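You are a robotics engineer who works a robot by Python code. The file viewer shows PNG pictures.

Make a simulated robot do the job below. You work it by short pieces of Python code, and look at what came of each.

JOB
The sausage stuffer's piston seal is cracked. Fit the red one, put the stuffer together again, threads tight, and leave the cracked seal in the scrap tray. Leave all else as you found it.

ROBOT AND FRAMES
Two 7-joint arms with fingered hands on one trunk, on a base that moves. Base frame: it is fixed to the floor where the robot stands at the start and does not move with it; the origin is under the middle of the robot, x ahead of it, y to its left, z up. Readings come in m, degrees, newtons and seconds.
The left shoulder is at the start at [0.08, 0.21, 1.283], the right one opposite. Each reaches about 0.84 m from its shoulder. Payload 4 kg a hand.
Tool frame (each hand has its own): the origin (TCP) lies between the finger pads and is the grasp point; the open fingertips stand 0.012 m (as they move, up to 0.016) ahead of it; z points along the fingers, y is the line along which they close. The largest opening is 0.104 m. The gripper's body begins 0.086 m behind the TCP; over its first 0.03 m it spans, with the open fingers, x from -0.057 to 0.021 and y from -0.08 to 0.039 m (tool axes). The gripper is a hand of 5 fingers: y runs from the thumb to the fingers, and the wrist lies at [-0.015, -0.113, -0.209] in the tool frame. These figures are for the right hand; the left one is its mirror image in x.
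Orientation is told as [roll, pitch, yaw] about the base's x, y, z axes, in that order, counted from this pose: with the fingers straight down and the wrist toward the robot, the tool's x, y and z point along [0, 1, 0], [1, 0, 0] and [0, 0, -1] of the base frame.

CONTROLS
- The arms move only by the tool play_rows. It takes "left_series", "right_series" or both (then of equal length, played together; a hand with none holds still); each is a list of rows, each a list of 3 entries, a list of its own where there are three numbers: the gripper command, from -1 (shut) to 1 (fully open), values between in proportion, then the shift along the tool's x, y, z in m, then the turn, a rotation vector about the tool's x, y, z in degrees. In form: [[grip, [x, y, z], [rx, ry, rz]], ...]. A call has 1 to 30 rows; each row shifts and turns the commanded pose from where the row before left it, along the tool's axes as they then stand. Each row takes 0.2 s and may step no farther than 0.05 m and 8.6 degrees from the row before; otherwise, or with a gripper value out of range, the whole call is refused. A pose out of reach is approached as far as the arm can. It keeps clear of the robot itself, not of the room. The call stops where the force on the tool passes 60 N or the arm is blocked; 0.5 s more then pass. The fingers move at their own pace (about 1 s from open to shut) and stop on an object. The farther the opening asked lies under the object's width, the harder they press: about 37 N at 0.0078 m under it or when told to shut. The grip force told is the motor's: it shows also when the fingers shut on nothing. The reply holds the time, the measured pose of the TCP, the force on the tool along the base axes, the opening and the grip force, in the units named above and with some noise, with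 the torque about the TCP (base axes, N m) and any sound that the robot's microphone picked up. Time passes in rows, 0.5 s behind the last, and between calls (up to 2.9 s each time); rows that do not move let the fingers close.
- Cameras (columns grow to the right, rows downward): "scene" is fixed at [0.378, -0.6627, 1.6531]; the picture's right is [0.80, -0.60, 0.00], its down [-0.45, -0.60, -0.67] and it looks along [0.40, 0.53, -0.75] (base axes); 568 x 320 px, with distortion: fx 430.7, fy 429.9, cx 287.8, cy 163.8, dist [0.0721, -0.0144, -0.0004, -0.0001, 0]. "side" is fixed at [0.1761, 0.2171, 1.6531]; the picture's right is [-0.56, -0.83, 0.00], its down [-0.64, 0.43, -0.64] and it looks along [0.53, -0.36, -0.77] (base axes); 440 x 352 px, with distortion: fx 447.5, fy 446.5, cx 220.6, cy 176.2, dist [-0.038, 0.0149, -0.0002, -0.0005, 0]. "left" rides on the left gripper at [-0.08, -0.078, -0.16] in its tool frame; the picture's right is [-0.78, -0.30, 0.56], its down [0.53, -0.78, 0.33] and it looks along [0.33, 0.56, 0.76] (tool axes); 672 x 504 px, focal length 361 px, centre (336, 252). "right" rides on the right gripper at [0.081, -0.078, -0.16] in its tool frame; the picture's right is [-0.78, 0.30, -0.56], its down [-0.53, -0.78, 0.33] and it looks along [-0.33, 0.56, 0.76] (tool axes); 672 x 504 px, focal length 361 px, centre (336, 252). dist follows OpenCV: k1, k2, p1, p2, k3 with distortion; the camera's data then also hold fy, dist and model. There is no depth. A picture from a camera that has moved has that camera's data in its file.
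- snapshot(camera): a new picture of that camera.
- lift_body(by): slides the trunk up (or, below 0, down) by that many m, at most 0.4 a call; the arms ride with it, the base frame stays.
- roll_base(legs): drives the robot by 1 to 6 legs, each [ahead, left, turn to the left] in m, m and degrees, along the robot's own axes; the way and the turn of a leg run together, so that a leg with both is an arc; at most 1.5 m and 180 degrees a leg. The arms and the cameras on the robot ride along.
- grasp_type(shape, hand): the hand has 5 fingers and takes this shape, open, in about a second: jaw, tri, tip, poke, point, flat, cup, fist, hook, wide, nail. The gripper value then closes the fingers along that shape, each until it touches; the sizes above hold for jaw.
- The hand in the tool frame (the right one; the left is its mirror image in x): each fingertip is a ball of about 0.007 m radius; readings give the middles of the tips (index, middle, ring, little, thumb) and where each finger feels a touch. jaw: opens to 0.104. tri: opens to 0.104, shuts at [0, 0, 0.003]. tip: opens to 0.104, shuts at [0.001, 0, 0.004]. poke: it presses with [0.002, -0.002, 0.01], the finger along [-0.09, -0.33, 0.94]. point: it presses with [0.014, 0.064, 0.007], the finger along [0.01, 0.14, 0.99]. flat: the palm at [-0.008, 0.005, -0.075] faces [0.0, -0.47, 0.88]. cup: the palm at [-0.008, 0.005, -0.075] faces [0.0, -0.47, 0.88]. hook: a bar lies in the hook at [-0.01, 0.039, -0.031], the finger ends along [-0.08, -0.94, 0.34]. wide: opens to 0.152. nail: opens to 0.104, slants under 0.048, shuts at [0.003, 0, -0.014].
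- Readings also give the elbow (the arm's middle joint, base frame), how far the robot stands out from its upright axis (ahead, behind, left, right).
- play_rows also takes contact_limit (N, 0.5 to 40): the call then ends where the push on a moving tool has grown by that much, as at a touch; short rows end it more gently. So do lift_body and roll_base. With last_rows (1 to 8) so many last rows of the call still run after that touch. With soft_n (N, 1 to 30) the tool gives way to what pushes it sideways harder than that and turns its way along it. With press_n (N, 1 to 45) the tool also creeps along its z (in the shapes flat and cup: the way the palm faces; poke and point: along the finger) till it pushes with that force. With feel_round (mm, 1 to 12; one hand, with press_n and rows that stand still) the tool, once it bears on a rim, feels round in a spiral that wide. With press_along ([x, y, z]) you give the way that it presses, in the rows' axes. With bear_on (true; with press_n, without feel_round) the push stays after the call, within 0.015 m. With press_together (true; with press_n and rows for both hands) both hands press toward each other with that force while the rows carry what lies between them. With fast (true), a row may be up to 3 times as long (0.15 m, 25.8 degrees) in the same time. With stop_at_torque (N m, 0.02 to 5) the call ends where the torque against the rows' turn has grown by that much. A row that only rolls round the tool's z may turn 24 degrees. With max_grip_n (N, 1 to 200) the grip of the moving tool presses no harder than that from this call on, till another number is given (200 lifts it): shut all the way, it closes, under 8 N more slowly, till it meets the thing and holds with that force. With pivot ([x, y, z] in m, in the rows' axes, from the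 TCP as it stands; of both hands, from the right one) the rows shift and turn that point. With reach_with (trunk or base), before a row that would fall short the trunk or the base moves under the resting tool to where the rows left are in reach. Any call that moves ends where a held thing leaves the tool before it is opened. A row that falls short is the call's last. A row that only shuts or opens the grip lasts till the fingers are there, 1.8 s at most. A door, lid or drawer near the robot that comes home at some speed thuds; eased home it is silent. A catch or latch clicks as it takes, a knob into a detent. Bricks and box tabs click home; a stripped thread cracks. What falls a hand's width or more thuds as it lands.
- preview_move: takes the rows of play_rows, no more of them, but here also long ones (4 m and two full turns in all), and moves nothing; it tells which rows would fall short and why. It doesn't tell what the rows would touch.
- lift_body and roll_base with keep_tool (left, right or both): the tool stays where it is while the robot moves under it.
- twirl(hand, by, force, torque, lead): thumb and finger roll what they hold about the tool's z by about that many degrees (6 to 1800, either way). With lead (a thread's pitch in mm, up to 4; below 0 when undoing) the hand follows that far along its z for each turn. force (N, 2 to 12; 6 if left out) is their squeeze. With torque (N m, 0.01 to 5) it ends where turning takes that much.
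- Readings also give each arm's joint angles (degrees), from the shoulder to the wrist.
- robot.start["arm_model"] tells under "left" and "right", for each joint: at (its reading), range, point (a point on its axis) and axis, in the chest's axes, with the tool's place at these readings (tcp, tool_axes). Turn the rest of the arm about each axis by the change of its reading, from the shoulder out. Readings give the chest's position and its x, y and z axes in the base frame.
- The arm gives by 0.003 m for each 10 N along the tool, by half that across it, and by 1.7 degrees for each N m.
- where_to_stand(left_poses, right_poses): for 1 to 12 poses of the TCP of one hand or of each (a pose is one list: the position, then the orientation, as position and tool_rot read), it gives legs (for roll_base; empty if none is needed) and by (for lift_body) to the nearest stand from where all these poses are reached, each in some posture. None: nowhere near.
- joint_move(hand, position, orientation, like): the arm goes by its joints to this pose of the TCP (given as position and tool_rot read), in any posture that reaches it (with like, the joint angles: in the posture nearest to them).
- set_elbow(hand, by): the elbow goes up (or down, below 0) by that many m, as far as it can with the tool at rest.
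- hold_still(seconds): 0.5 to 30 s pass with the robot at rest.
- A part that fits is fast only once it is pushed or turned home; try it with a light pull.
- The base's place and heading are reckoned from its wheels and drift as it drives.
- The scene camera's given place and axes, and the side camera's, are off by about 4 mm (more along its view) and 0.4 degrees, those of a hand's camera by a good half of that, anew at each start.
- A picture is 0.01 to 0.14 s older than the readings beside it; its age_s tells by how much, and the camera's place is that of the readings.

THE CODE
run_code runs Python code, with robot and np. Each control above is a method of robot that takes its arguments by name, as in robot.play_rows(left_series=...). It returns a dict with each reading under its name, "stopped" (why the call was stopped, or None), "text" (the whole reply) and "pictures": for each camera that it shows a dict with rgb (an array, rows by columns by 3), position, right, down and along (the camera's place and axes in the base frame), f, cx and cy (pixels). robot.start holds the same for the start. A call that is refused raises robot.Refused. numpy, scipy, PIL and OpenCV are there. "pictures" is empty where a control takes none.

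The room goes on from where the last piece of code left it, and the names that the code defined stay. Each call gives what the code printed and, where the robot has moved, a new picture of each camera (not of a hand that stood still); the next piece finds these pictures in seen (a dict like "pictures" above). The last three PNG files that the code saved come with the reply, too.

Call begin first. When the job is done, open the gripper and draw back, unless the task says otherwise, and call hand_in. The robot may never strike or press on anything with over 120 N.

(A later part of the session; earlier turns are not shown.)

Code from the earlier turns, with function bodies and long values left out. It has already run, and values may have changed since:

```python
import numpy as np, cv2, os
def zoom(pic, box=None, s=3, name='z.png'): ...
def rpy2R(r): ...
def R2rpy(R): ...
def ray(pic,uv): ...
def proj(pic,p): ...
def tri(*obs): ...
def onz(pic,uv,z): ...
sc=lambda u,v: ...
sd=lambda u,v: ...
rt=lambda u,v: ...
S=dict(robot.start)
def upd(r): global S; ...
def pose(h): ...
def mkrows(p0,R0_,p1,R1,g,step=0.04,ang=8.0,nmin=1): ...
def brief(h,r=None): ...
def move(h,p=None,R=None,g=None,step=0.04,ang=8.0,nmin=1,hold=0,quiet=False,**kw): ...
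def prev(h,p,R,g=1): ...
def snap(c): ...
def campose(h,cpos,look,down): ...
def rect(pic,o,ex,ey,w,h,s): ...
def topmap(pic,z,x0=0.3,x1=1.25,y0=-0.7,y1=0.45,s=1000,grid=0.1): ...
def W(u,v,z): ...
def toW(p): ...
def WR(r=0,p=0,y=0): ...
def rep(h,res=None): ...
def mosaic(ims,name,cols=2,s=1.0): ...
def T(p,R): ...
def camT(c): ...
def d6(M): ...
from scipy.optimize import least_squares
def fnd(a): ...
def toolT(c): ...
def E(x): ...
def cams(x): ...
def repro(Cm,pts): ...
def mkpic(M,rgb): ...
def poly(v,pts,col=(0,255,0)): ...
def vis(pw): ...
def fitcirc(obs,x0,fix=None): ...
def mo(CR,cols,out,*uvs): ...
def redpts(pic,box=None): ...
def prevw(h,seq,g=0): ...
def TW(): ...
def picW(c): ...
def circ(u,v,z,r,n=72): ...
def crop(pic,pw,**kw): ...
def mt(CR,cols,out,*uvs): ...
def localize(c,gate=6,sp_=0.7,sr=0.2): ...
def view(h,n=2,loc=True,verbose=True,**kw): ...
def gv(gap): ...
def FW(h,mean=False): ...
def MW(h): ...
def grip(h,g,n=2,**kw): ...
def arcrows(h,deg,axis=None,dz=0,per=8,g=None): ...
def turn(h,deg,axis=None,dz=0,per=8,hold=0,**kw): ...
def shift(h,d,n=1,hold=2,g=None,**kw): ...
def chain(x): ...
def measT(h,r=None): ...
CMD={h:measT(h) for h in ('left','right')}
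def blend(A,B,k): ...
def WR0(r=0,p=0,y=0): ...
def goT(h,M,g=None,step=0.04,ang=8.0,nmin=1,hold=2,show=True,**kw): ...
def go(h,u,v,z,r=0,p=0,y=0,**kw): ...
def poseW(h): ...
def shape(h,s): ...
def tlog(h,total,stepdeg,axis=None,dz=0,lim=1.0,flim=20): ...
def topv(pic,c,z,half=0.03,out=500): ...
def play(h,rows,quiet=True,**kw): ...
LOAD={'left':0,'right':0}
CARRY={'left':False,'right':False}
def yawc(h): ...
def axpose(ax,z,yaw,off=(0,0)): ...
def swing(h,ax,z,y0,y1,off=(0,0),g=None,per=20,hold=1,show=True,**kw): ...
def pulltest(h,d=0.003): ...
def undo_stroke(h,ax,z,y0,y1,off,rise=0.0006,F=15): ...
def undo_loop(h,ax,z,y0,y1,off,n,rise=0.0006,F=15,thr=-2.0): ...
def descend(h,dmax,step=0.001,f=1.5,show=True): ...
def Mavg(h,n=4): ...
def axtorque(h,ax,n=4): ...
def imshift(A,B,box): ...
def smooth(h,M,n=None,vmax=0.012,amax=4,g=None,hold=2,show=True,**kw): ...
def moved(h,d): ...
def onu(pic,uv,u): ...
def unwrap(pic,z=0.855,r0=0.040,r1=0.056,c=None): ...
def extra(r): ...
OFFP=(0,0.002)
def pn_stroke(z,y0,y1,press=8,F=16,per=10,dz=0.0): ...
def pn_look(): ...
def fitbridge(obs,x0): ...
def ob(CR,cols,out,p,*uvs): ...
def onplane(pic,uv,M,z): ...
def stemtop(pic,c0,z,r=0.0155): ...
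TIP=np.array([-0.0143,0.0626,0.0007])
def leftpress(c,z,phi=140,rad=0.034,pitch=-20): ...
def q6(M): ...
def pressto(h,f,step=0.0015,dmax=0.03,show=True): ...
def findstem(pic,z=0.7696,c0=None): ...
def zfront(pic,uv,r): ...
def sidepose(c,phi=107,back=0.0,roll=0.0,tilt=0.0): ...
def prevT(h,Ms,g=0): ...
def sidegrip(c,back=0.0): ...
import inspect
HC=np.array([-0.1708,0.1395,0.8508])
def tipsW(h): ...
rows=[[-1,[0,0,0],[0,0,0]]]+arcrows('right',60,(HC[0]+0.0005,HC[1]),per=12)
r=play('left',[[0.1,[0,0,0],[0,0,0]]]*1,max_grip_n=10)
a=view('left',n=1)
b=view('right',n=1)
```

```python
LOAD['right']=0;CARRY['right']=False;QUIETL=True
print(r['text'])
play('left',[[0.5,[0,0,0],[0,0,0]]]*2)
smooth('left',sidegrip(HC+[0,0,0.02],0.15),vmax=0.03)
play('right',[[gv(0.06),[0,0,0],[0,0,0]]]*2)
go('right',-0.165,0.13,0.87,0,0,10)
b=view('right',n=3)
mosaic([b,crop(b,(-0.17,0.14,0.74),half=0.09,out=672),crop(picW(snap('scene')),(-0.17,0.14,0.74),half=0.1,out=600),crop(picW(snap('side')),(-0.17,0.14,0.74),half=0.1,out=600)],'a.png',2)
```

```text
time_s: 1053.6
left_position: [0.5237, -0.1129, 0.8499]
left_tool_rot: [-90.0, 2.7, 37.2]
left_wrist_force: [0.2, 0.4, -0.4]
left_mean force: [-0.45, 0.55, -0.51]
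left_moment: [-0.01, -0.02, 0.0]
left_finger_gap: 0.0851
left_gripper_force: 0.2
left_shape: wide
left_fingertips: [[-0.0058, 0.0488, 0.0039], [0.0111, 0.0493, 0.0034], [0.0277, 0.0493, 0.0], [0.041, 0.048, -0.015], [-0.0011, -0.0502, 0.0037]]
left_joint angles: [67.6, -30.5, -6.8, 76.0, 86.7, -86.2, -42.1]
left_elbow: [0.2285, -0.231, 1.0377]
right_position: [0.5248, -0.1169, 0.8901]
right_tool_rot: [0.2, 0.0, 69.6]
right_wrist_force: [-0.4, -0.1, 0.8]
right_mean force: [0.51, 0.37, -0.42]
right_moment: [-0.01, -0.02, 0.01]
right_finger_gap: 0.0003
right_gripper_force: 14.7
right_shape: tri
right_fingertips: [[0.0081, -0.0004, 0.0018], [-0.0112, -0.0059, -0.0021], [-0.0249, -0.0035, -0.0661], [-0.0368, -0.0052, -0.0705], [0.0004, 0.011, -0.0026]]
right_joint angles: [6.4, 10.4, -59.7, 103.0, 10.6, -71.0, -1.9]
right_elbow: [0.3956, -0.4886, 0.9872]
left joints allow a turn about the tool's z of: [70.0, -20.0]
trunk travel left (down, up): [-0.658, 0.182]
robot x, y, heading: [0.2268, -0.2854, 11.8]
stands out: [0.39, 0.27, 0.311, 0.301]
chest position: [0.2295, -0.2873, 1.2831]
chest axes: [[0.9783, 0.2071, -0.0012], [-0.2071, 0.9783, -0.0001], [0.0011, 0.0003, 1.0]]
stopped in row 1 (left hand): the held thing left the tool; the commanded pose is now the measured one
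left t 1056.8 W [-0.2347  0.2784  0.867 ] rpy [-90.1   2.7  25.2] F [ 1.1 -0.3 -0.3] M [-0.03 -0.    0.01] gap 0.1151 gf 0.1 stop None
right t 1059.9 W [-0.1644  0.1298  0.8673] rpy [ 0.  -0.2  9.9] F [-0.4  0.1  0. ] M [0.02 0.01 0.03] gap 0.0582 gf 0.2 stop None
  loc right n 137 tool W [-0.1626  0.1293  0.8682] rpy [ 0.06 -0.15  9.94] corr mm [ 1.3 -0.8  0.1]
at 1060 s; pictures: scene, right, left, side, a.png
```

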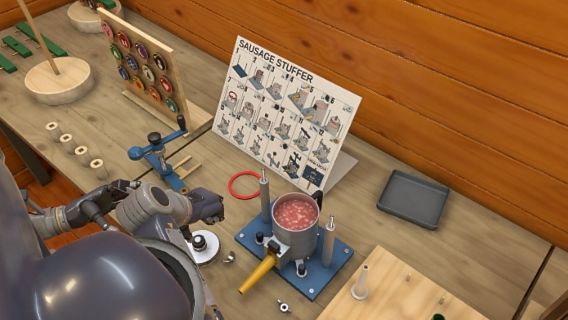

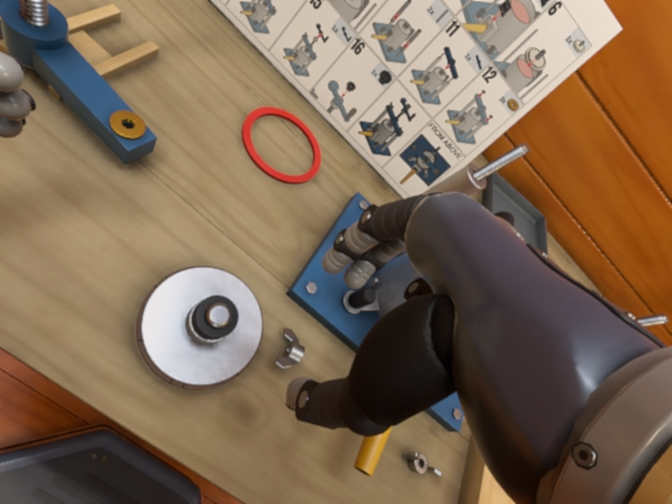

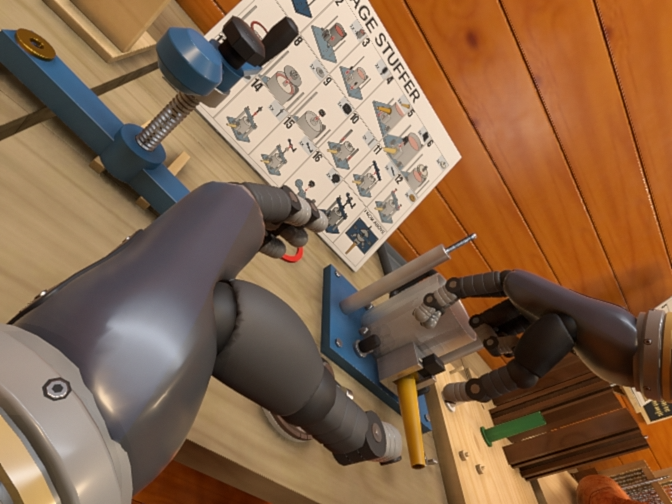

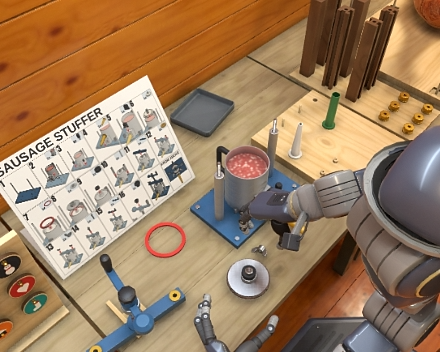

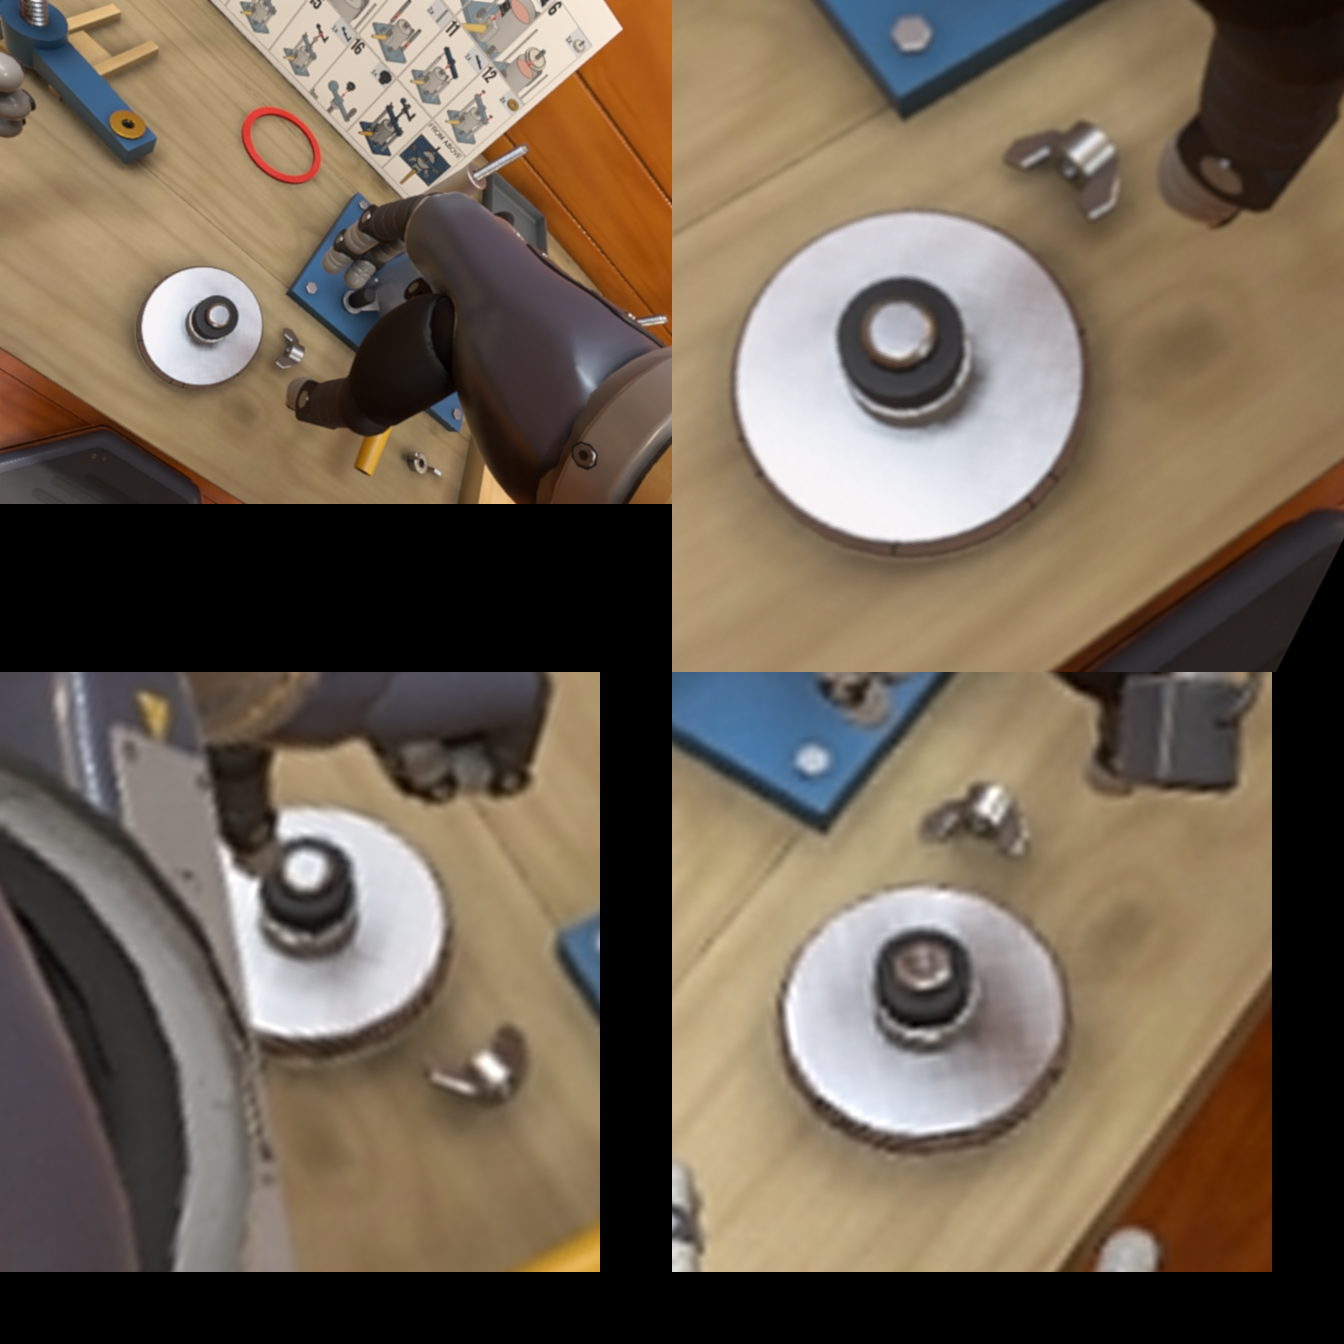

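```python
p=onz(b,(201,326),0.736) if True else None
print(p)
```

```text
[-0.1665  0.1683  0.736 ]
at 1060 s; pictures: none, as the robot has not moved
```

```python
from scipy.ndimage import map_coordinates,gaussian_filter1d
def radial(pic,c,z,r0,r1,th,dr=0.0001,chan=None):
    rr=np.arange(r0,r1,dr);TH_,RR=np.meshgrid(np.radians(th),rr)
    pts=np.stack([c[0]+RR*np.cos(TH_),c[1]+RR*np.sin(TH_),z+0*RR],-1).reshape(-1,3)
    uv=proj(pic,pts);g=pic['rgb'].astype(float)
    g=g.mean(2) if chan is None else g@np.array(chan,float)
    return rr,map_coordinates(g,[uv[:,1],uv[:,0]],order=1,mode='nearest').reshape(RR.shape)
def edgefit(pic,c,z,r,sign=-1,w=0.004,th=None,chan=None,fixr=False,it=3,show=True):
    th=np.arange(0,360,4.) if th is None else np.array(th,float);c=np.array(c[:2],float)
    for k in range(it):
        rr,I=radial(pic,c,z,r-w,r+w,th,chan=chan);D=sign*gaussian_filter1d(I,4,axis=0,order=1)
        j=D.argmax(0);s=D.max(0);R_=rr[j];ok=(s>0.3*np.median(s))&(j>1)&(j<len(rr)-2)
        P=np.stack([c[0]+R_*np.cos(np.radians(th)),c[1]+R_*np.sin(np.radians(th))],1)[ok]
        f=lambda x:(np.linalg.norm(P-x[:2],axis=1)-(r if fixr else x[2]))*1000
        q=least_squares(f,np.r_[c,r],loss='cauchy',f_scale=0.25,x_scale=1e-3);c=q.x[:2]
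        if not fixr: r=q.x[2]
        w=max(w*0.6,0.0015)
    inl=np.abs(q.fun)<0.5
    if show: print('  edgefit c',c.round(4),'r',round(r,4),'inliers',inl.sum(),'/',len(th),'rms',np.sqrt(np.mean(q.fun[inl]**2)).round(2))
    return c,r
c,r_=edgefit(b,(-0.1665,0.1683),0.736,0.0463,chan=(0,0,1))
PA=c.copy()
go('right',PA[0]-0.002,PA[1],0.79,0,0,0,g=gv(0.05))
b=view('right',n=3)
c,r_=edgefit(b,PA,0.736,0.0463,chan=(0,0,1))
mosaic([crop(b,(PA[0],PA[1],0.745),half=0.06,out=700,draw=[circ(*c,0.736,0.0463),circ(*c,0.764,0.0155),circ(*c,0.750,0.0165)]),crop(b,(PA[0],PA[1],0.76),half=0.025,out=700)],'a.png',2)
mosaic([unwrap(b,0.732,c=c)],'b.png',1)
```

```text
edgefit c [-0.1616  0.1665] r 0.0463 inliers 90 / 90 rms 0.09
right t 1061.2 W [-0.1637  0.1673  0.7895] rpy [-0.2 -0.3 -0.2] F [-0.1 -0.4  0.2] M [-0.02  0.    0.  ] gap 0.0494 gf 0.1 stop None
  loc right n 44 tool W [-0.1621  0.1657  0.7896] rpy [-0.24 -0.26 -0.4 ] corr mm [ 1.  -0.9  0.3]
  edgefit c [-0.1618  0.1668] r 0.0462 inliers 76 / 90 rms 0.17
at 1061 s; pictures: scene, right, side, a.png, b.png
```

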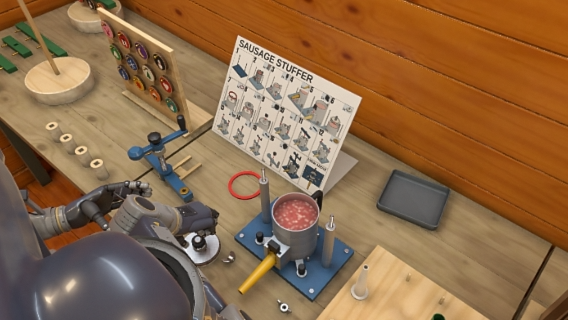

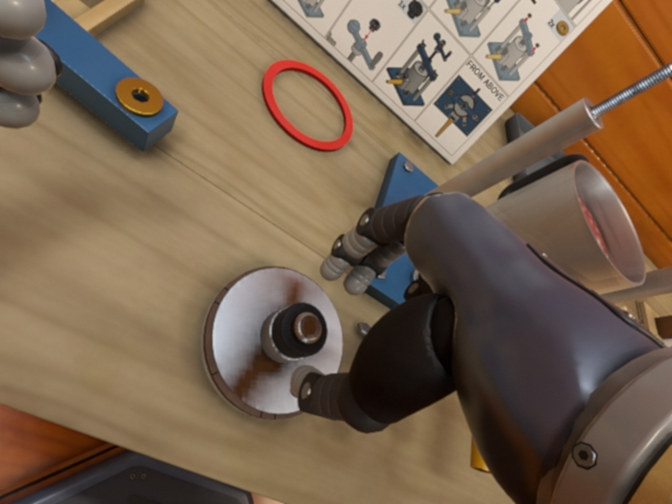

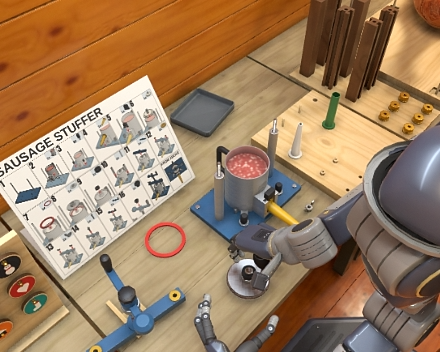

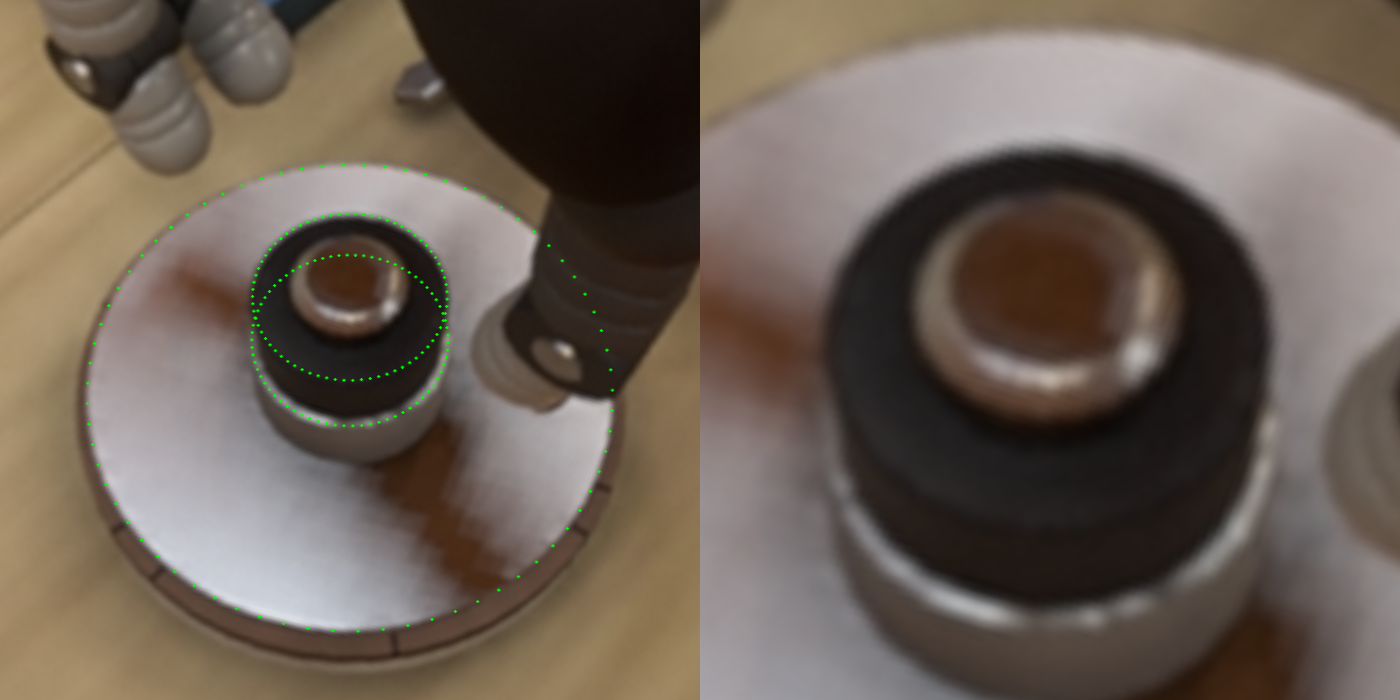

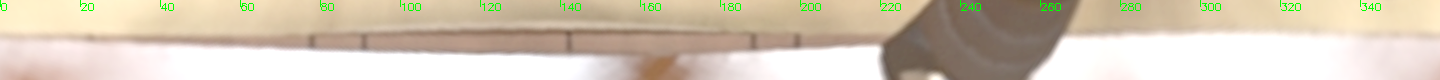

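```python
smooth('left',sidegrip(HC+[0,0,0.06],0.21),vmax=0.03)
PA=np.array([-0.1625,0.1672])
go('right',PA[0]-0.002,PA[1],0.7615,0,0,0,step=0.01)
a0=view('right',n=2,verbose=False)
play('right',[[-1,[0,0,0],[0,0,0]]]*3,max_grip_n=14);rep('right',S)
play('right',[[-1,[0,0,0.003],[0,0,0]]]+[[-1,[0,0,0],[0,0,0]]]*2);print(FW('right',True).round(1))
for k in range(3):
    swing('right',PA,CMD['right'][2,3],20*k,20*k+20,OFFP,per=7,show=False);print(FW('right').round(1),MW('right').round(3),S['right_finger_gap'])
a1=pn_look()
mosaic([unwrap(a0,0.732,c=c),unwrap(a1,0.732,c=c)],'b.png',1)
```

```text
left t 1062.6 W [-0.2588  0.3328  0.9079] rpy [-90.1   2.7  25.2] F [ 0.6  0.6 -0.1] M [-0.05  0.    0.02] gap 0.1151 gf 0.0 stop None
right t 1063.6 W [-0.1648  0.1673  0.7597] rpy [-0.   0.1  0.1] F [-0.2 -0.3  0.3] M [-0.    0.03  0.  ] gap 0.0494 gf 0.1 stop None
right t 1065.7 W [-0.165   0.1672  0.7599] rpy [0.  0.  0.1] F [-0.8 -1.2 -0.4] M [ 0.03 -0.03 -0.02] gap 0.0244 gf 9.9 stop None
   >> right_touch: [[0.0071, 0.0145, 0.0036], [-0.006, 0.015, 0.0062], -, -, [0.0014, -0.0146, 0.003]]
[-0.7 -1.   4.3]
[-1.1 -0.3  4.6] [ 0.004 -0.031 -0.08 ] 0.0248
[-0.6 -0.3  3.9] [-0.016 -0.027 -0.04 ] 0.0242
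[0.8 0.4 2.5] [ 0.047 -0.02  -0.07 ] 0.0241
at 1074 s; pictures: scene, right, left, side, b.png
```

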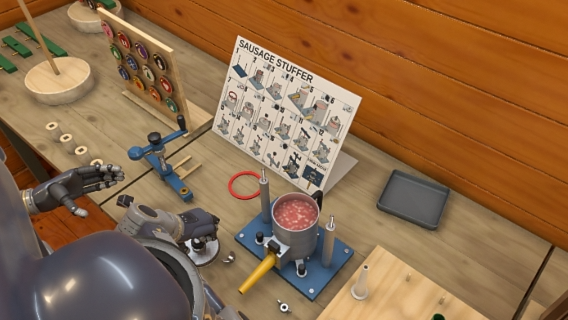

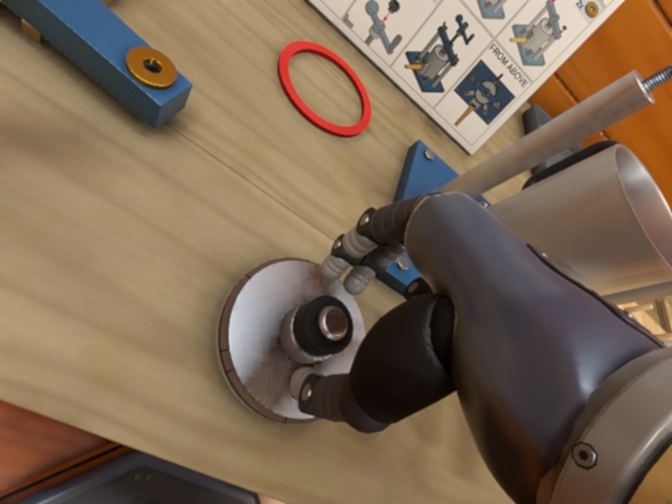

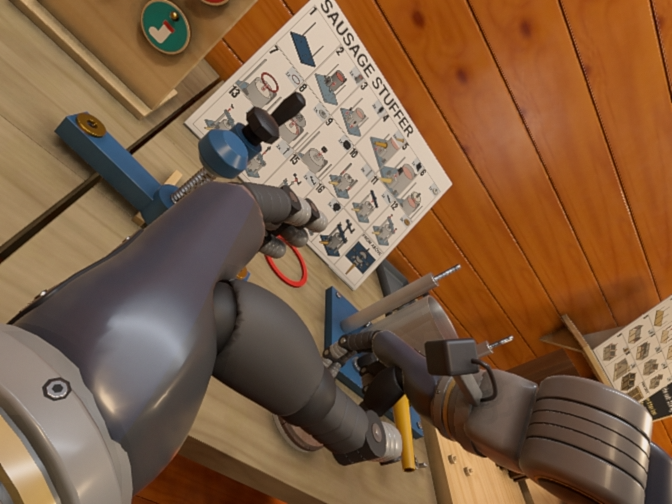

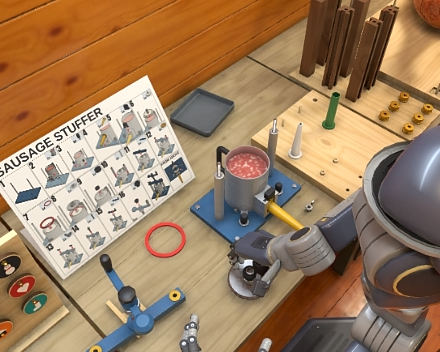

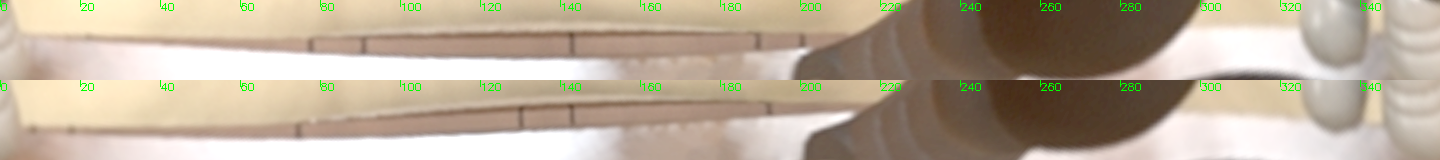

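```python
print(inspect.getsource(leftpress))
c,r_=edgefit(a1,PA,0.736,0.0463,chan=(0,0,1))
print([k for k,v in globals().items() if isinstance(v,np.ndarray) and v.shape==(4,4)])
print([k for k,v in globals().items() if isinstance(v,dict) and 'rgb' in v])
import os;print(os.listdir('.'))
```

```text
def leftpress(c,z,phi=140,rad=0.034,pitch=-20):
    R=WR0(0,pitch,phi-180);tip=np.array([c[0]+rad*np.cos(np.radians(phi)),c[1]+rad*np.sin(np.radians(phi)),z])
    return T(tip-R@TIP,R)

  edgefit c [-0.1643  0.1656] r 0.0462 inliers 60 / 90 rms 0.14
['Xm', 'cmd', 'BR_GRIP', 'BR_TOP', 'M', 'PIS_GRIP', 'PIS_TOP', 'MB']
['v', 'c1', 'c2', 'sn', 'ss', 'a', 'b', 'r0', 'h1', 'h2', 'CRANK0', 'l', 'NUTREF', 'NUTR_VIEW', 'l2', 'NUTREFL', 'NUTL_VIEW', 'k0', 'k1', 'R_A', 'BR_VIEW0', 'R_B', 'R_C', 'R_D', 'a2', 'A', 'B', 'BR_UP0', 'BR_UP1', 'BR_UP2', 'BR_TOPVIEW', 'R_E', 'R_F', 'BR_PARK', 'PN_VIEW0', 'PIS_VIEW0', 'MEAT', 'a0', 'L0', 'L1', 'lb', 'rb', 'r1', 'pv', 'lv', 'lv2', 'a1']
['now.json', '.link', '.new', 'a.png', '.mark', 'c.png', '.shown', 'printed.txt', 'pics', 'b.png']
at 1074 s; pictures: none, as the robot has not moved
```

```python
cands=[]
for k,v in list(globals().items()):
    if isinstance(v,dict) and 'rgb' in v and 'tool' in v:
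        pt=np.array([[0.2,0.30,0.87]]);uv=proj(v,pt)[0];d=np.linalg.norm(pt[0]-v['position'])
        if 30<uv[0]<640 and 30<uv[1]<470 and (pt[0]-v['position'])@v['along']>0: cands.append((round(d,3),k,uv.round()))
cands.sort(key=lambda x:x[0]);print(cands[:10])
print(len(os.listdir('pics')),sorted(os.listdir('pics'))[:10])
mosaic([globals()[k] for d,k,u in cands[:4]],'a.png',2)
```

```text
Traceback (most recent call last):
  File "code106", line 5, in <module>
    if 30<uv[0]<640 and 30<uv[1]<470 and (pt[0]-v['position'])@v['along']>0: cands.append((round(d,3),k,uv.round()))
          ~~^^^
IndexError: invalid index to scalar variable.
at 1074 s; pictures: none, as the robot has not moved
```

```python
cands=[]
for k,v_ in list(globals().items()):
    if isinstance(v_,dict) and 'rgb' in v_ and 'tool' in v_:
        pt=np.array([0.2,0.30,0.87]);uv=np.ravel(proj(v_,pt[None]));d=np.linalg.norm(pt-v_['position'])
        if 30<uv[0]<640 and 30<uv[1]<470 and (pt-v_['position'])@v_['along']>0: cands.append((round(d,3),k,uv.round()))
cands.sort(key=lambda x:x[0]);print(cands[:10])
print(len(os.listdir('pics')),sorted(os.listdir('pics'))[:10])
mosaic([globals()[k] for d,k,u in cands[:4]],'a.png',2)
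```

```text
[(np.float64(0.475), 'l', array([183., 348.])), (np.float64(0.478), 'NUTREFL', array([224., 230.])), (np.float64(0.526), 'R_F', array([430., 202.])), (np.float64(0.532), 'r0', array([404., 199.])), (np.float64(0.532), 'rb', array([404., 199.])), (np.float64(0.532), 'r1', array([404., 199.])), (np.float64(0.542), 'pv', array([489., 174.])), (np.float64(0.572), 'lv2', array([ 66., 192.])), (np.float64(0.585), 'BR_VIEW0', array([229., 260.])), (np.float64(0.59), 'a2', array([234., 261.]))]
1504 ['000_left.json', '000_left.png', '000_right.json', '000_right.png', '000_scene.json', '000_scene.png', '000_side.json', '000_side.png', '001_left.json', '001_left.png']
at 1074 s; pictures: a.png
```

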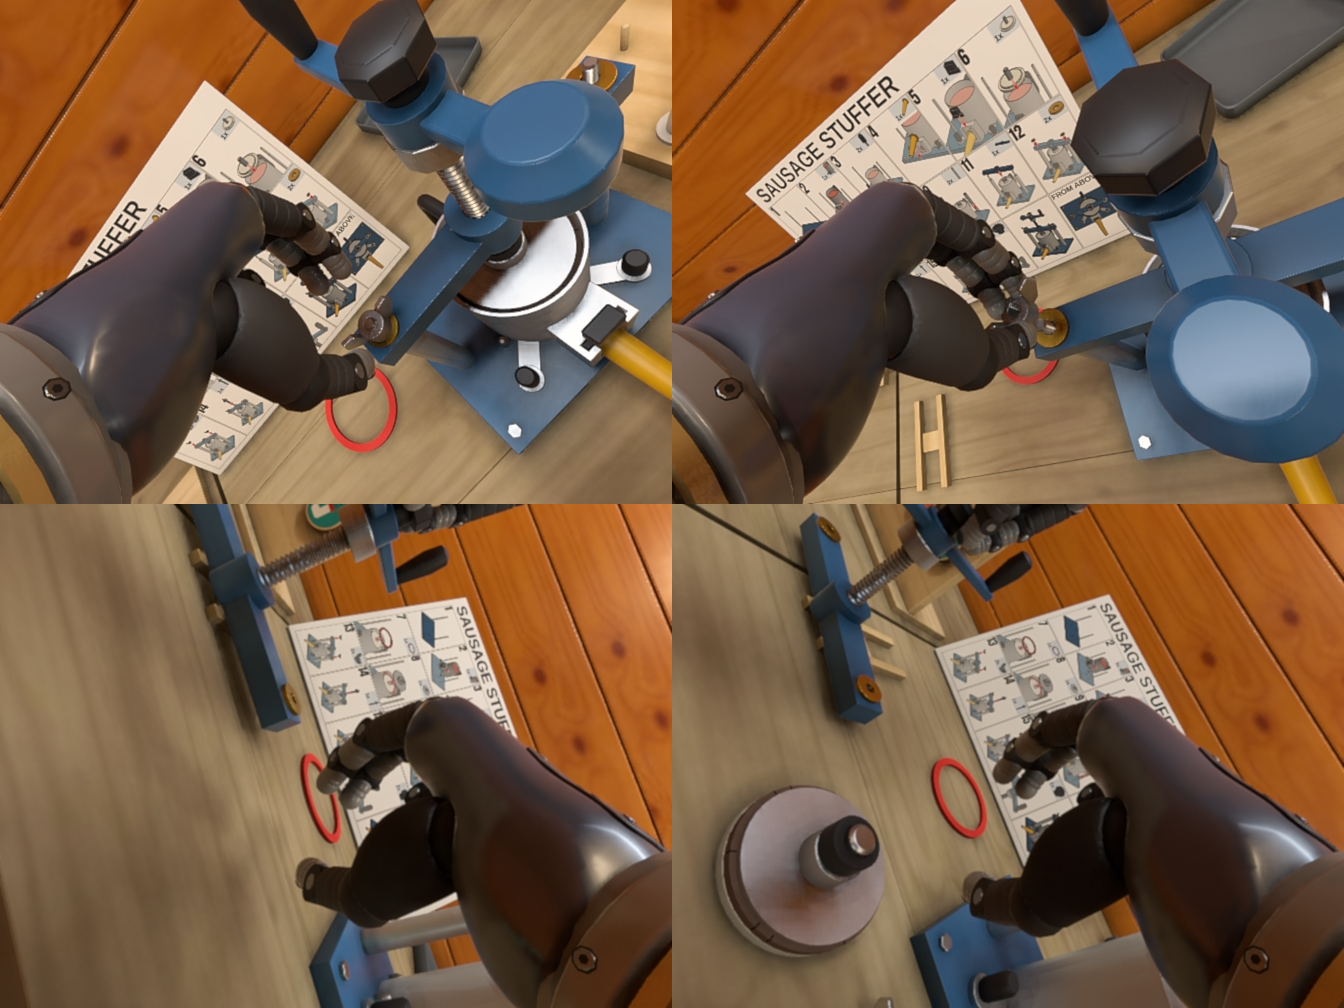

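```python
print(TIP)
PA=np.array([-0.1650,0.1660])
go('right',PA[0]-0.002,PA[1],0.7635,0,0,0,step=0.01,show=False)
a0=view('right',n=2,verbose=False)
play('right',[[-1,[0,0,0],[0,0,0]]]*3,max_grip_n=18);rep('right',S)
play('right',[[-1,[0,0,0.003],[0,0,0]]]*2+[[-1,[0,0,0],[0,0,0]]]*2);print(FW('right',True).round(1),S['right_touch'])
for k in range(2):
    swing('right',PA,CMD['right'][2,3]+-0.0008,20*k,20*k+20,OFFP,per=10,show=False);print(FW('right').round(1),MW('right').round(3),S['right_finger_gap'],measT('right')[2,3].round(4),S['right_touch'])
a1=pn_look()
mosaic([unwrap(a0,0.732,c=c),unwrap(a1,0.732,c=c)],'b.png',1)
```

```text
[-0.0143  0.0626  0.0007]
right t 1077.1 W [-0.1656  0.1653  0.7627] rpy [ 0.  -0.1  0.1] F [-0.5  0.6  0.1] M [0.   0.01 0.  ] gap 0.0241 gf 12.5 stop None
   >> right_touch: [[0.0062, 0.0153, 0.0048], [-0.007, 0.0131, 0.0043], -, -, [-0.0003, -0.0144, 0.0027]]
[-1.3 -1.3  8.7] [[0.0057, 0.0132, 0.0043], [-0.0081, 0.0139, 0.0037], None, None, [-0.0011, -0.0164, 0.003]]
[-0.5 -2.2  8.6] [ 0.029 -0.006 -0.04 ] 0.0235 0.7623 [[0.0072, 0.0142, 0.0034], [-0.0072, 0.0126, 0.0035], None, None, [0.0045, -0.0155, 0.0029]]
[0.3 0.1 8.2] [ 0.066 -0.075 -0.15 ] 0.0231 0.7612 [[0.0073, 0.0157, 0.0038], [-0.0067, 0.0115, 0.0042], None, None, [0.0027, -0.014, 0.0028]]
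at 1084 s; pictures: scene, side, b.png
```

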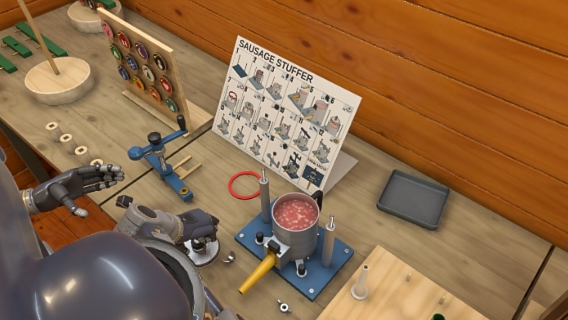

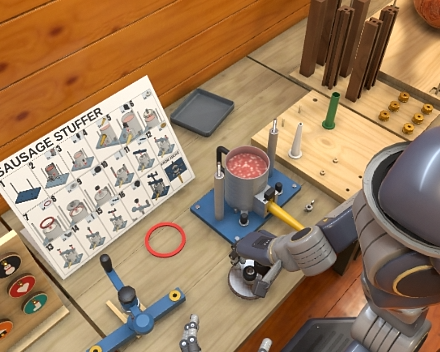

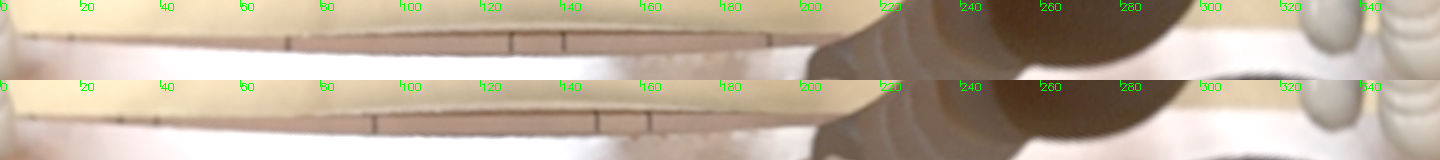

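```python
c,r_=edgefit(a1,PA,0.736,0.0463,chan=(0,0,1));PA=c+[-0.0008,0.0005]
swing('right',PA,0.7625,0,45,OFFP)
shape('left','point');print(S['left_fingertips'],S['left_joint angles'])
M1=T([-0.27,0.34,0.98],CMD['left'][:3,:3]);M3=leftpress(PA,0.80);M2=T([-0.27,0.30,0.95],M3[:3,:3])
print(M3[:3,3]);prevT('left',[M1,M2,M3,leftpress(PA,0.73)])
```

```text
edgefit c [-0.1646  0.1648] r 0.0463 inliers 59 / 90 rms 0.16
right t 1085.6 W [-0.167   0.1634  0.7626] rpy [-0.1  0.3 45. ] F [ 0.  -0.3  0.2] M [-0.01  0.01  0.02] gap 0.0502 gf 0.1 stop None
[[-0.0135, 0.0651, -0.0008], [0.0098, -0.0078, -0.0547], [0.0253, -0.0111, -0.0561], [0.0382, -0.0099, -0.062], [-0.016, 0.039, -0.026]] [44.5, -9.9, 43.5, 75.8, 84.7, -115.4, -22.4]
[-0.2275  0.2361  0.7792]
[1, 6, 8, 9] every row is in reach
at 1087 s; pictures: scene, right, left, side
```

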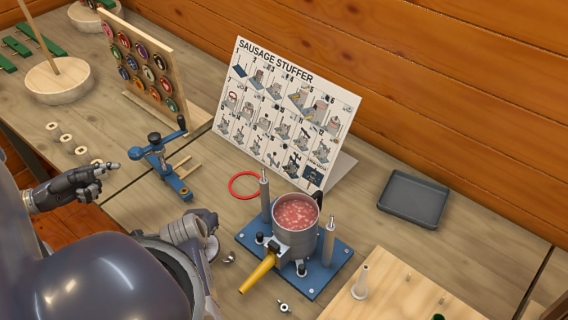

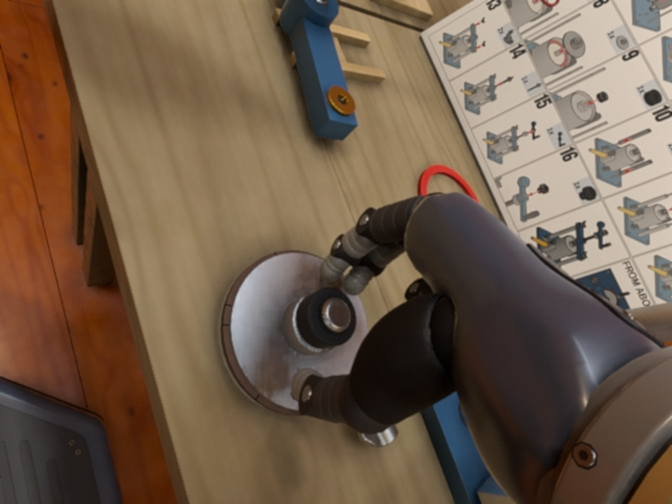

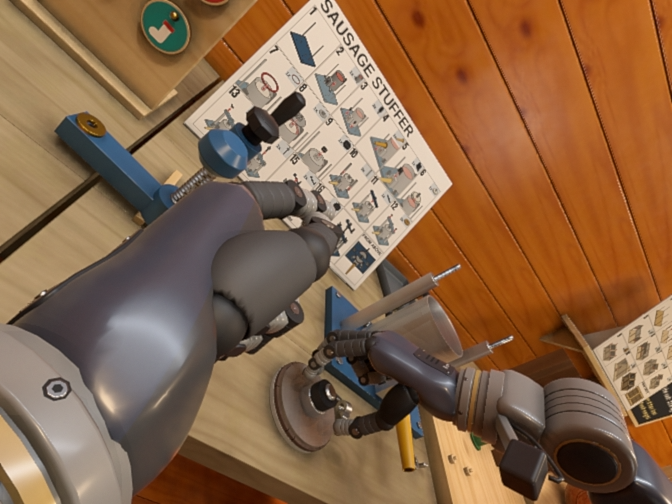

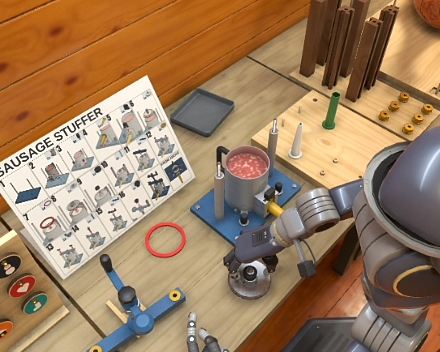

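```python
goT('left',M1,show=False);goT('left',M2,show=True);print(S['left_joint angles'],S['left_elbow'])
goT('left',leftpress(PA,0.765),step=0.02,contact_limit=8)
print(tipsW('left').round(4))
a=view('left',n=1);b=view('right',n=1)
mosaic([a,b],'a.png',2)
```

```text
left t 1091.3 W [-0.2697  0.301   0.9511] rpy [  0.1 -20.  -40.3] F [-0.1 -0.1 -0.7] M [ 0.    0.01 -0.02] gap 0.0961 gf 0.0 stop None
[2.6, -37.7, 54.8, 122.6, 87.2, -91.3, -82.2] [0.0815, -0.13, 1.0512]
left t 1100.7 W [-0.2278  0.2356  0.7422] rpy [  0.1 -20.2 -40.3] F [-0.4  0.2 -0.9] M [-0.03 -0.03  0.  ] gap 0.0961 gf 0.0 stop None
[[-0.1924  0.1877  0.7637]
 [-0.2407  0.2599  0.794 ]
 [-0.2355  0.2745  0.7966]
 [-0.2288  0.2849  0.8013]
 [-0.2238  0.2096  0.7779]]
  loc left n 139 tool W [-0.2283  0.2354  0.7433] rpy [ -0.01 -20.15 -40.3 ] corr mm [0.1 0.1 0.3]
  loc right n 66 tool W [-0.1663  0.1637  0.7628] rpy [ 0.03  0.23 44.75] corr mm [ 0.4 -0.  -0.2]
at 1101 s; pictures: scene, left, side, a.png
```

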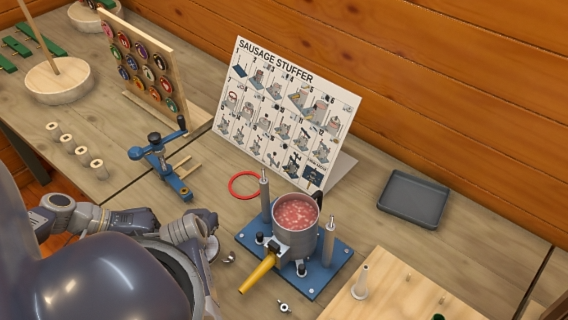

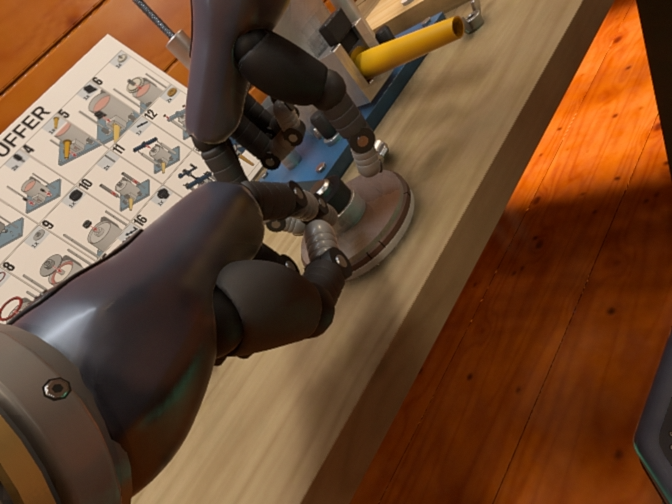

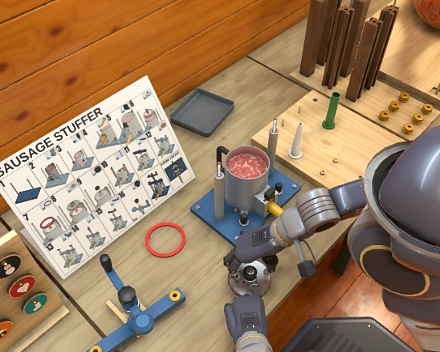

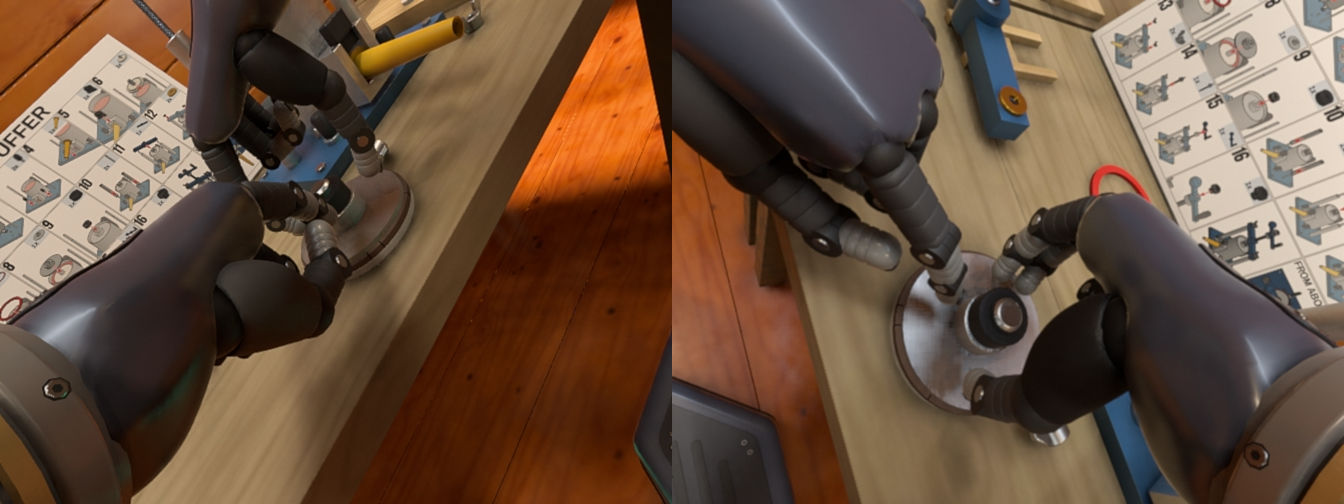

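```python
play('right',[[-1,[0,0,0],[0,0,0]]]*3,max_grip_n=12);rep('right',S)
goT('left',leftpress(PA,0.745,rad=0.032),step=0.01)
pressto('left',38,step=0.003,dmax=0.045)
rep('left',S);rep('right');print(tipsW('left').round(4)[[0,4]],S['left_touch'])
a=view('left',n=1);b=view('right',n=1)
mosaic([crop(a,(*PA,0.745),half=0.06,out=600),crop(b,(*PA,0.745),half=0.06,out=600)],'a.png',2)
```

```text
right t 1103.2 W [-0.1672  0.1632  0.763 ] rpy [ 0.1  0.1 44.8] F [-0.4 -0.2  0.5] M [ 0.01 -0.02 -0.02] gap 0.0243 gf 8.9 stop None
   >> right_touch: [[0.0076, 0.0146, 0.0042], [-0.0061, 0.0133, 0.004], -, -, [0.0023, -0.0157, 0.0032]]
left t 1104.1 W [-0.2272  0.2339  0.7243] rpy [ -0.1 -20.1 -40.4] F [ 0.3  0.5 -0.6] M [-0.02  0.01  0.  ] gap 0.0961 gf 0.0 stop None
   >> right_touch: [[0.0067, 0.0139, 0.0041], [-0.0055, 0.0126, 0.0042], -, -, [0.0023, -0.0145, 0.0026]]
  z cmd 0.7210 meas 0.7204 [-0.3  0.1  1. ] [-0.0141, 0.0633, -0.0001]
  z cmd 0.7180 meas 0.7203 [-0.9  0.7  3.3] [-0.0139, 0.0636, 0.0004]
  z cmd 0.7150 meas 0.7183 [-1.3  0.6  5.8] [-0.0147, 0.0637, -0.0012]
  z cmd 0.7120 meas 0.7163 [-2.7  1.7  9.7] [-0.0147, 0.0637, -0.0012]
  z cmd 0.7090 meas 0.7170 [-2.6  1.4 13. ] [-0.0147, 0.0637, -0.0012]
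  z cmd 0.7060 meas 0.7155 [-3.   0.8 17. ] [-0.0141, 0.0652, -0.0006]
  z cmd 0.7030 meas 0.7131 [-2.9  1.9 20.6] [-0.014, 0.0639, -0.0009]
  z cmd 0.7000 meas 0.7132 [-4.   1.3 23.9] [-0.0138, 0.065, -0.0011]
  z cmd 0.6970 meas 0.7129 [-4.3  2.3 27.8] [-0.0141, 0.0644, -0.0006]
  z cmd 0.6940 meas 0.7124 [-4.5  2.7 33.3] [-0.0143, 0.0648, -0.0005]
  z cmd 0.6910 meas 0.7106 [-5.6  3.4 35.6] [-0.0143, 0.0648, -0.0005]
  z cmd 0.6880 meas 0.7085 [-7.4  3.7 37.9] [-0.0133, 0.0673, -0.0024]
  z cmd 0.6850 meas 0.7068 [-8.8  5.8 39.5] [-0.0147, 0.068, -0.0031]
left t 1116.1 W [-0.2251  0.2356  0.7068] rpy [ -0.4 -26.  -39.9] F [-8.3  5.7 39.9] M [-2.15 -1.68 -0.22] gap 0.0002 gf 0.0 stop None
   >> right_touch: [[0.0077, 0.0153, 0.0032], [-0.006, 0.0139, 0.0071], -, -, [0.0019, -0.0149, 0.0023]]
right t 1116.1 W [-0.1672  0.1624  0.7625] rpy [-0.2 -0.1 44.8] F [ 4.7  0.5 -0.4] M [-0.02 -0.07 -0.01] gap 0.0238 gf 12.2 stop None
[[-0.1887  0.186   0.7395]
 [-0.2236  0.2122  0.7445]] [[-0.0144, 0.0674, 0.0006], None, None, None, None]
  loc left n 95 tool W [-0.2246  0.2349  0.7073] rpy [ -0.51 -26.03 -40.04] corr mm [ 0.3 -0.3  0.5]
  loc right n 73 tool W [-0.1666  0.1629  0.7633] rpy [-0.18 -0.   44.72] corr mm [0.5 0.4 0.2]
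at 1116 s; pictures: scene, right, left, side, a.png
```

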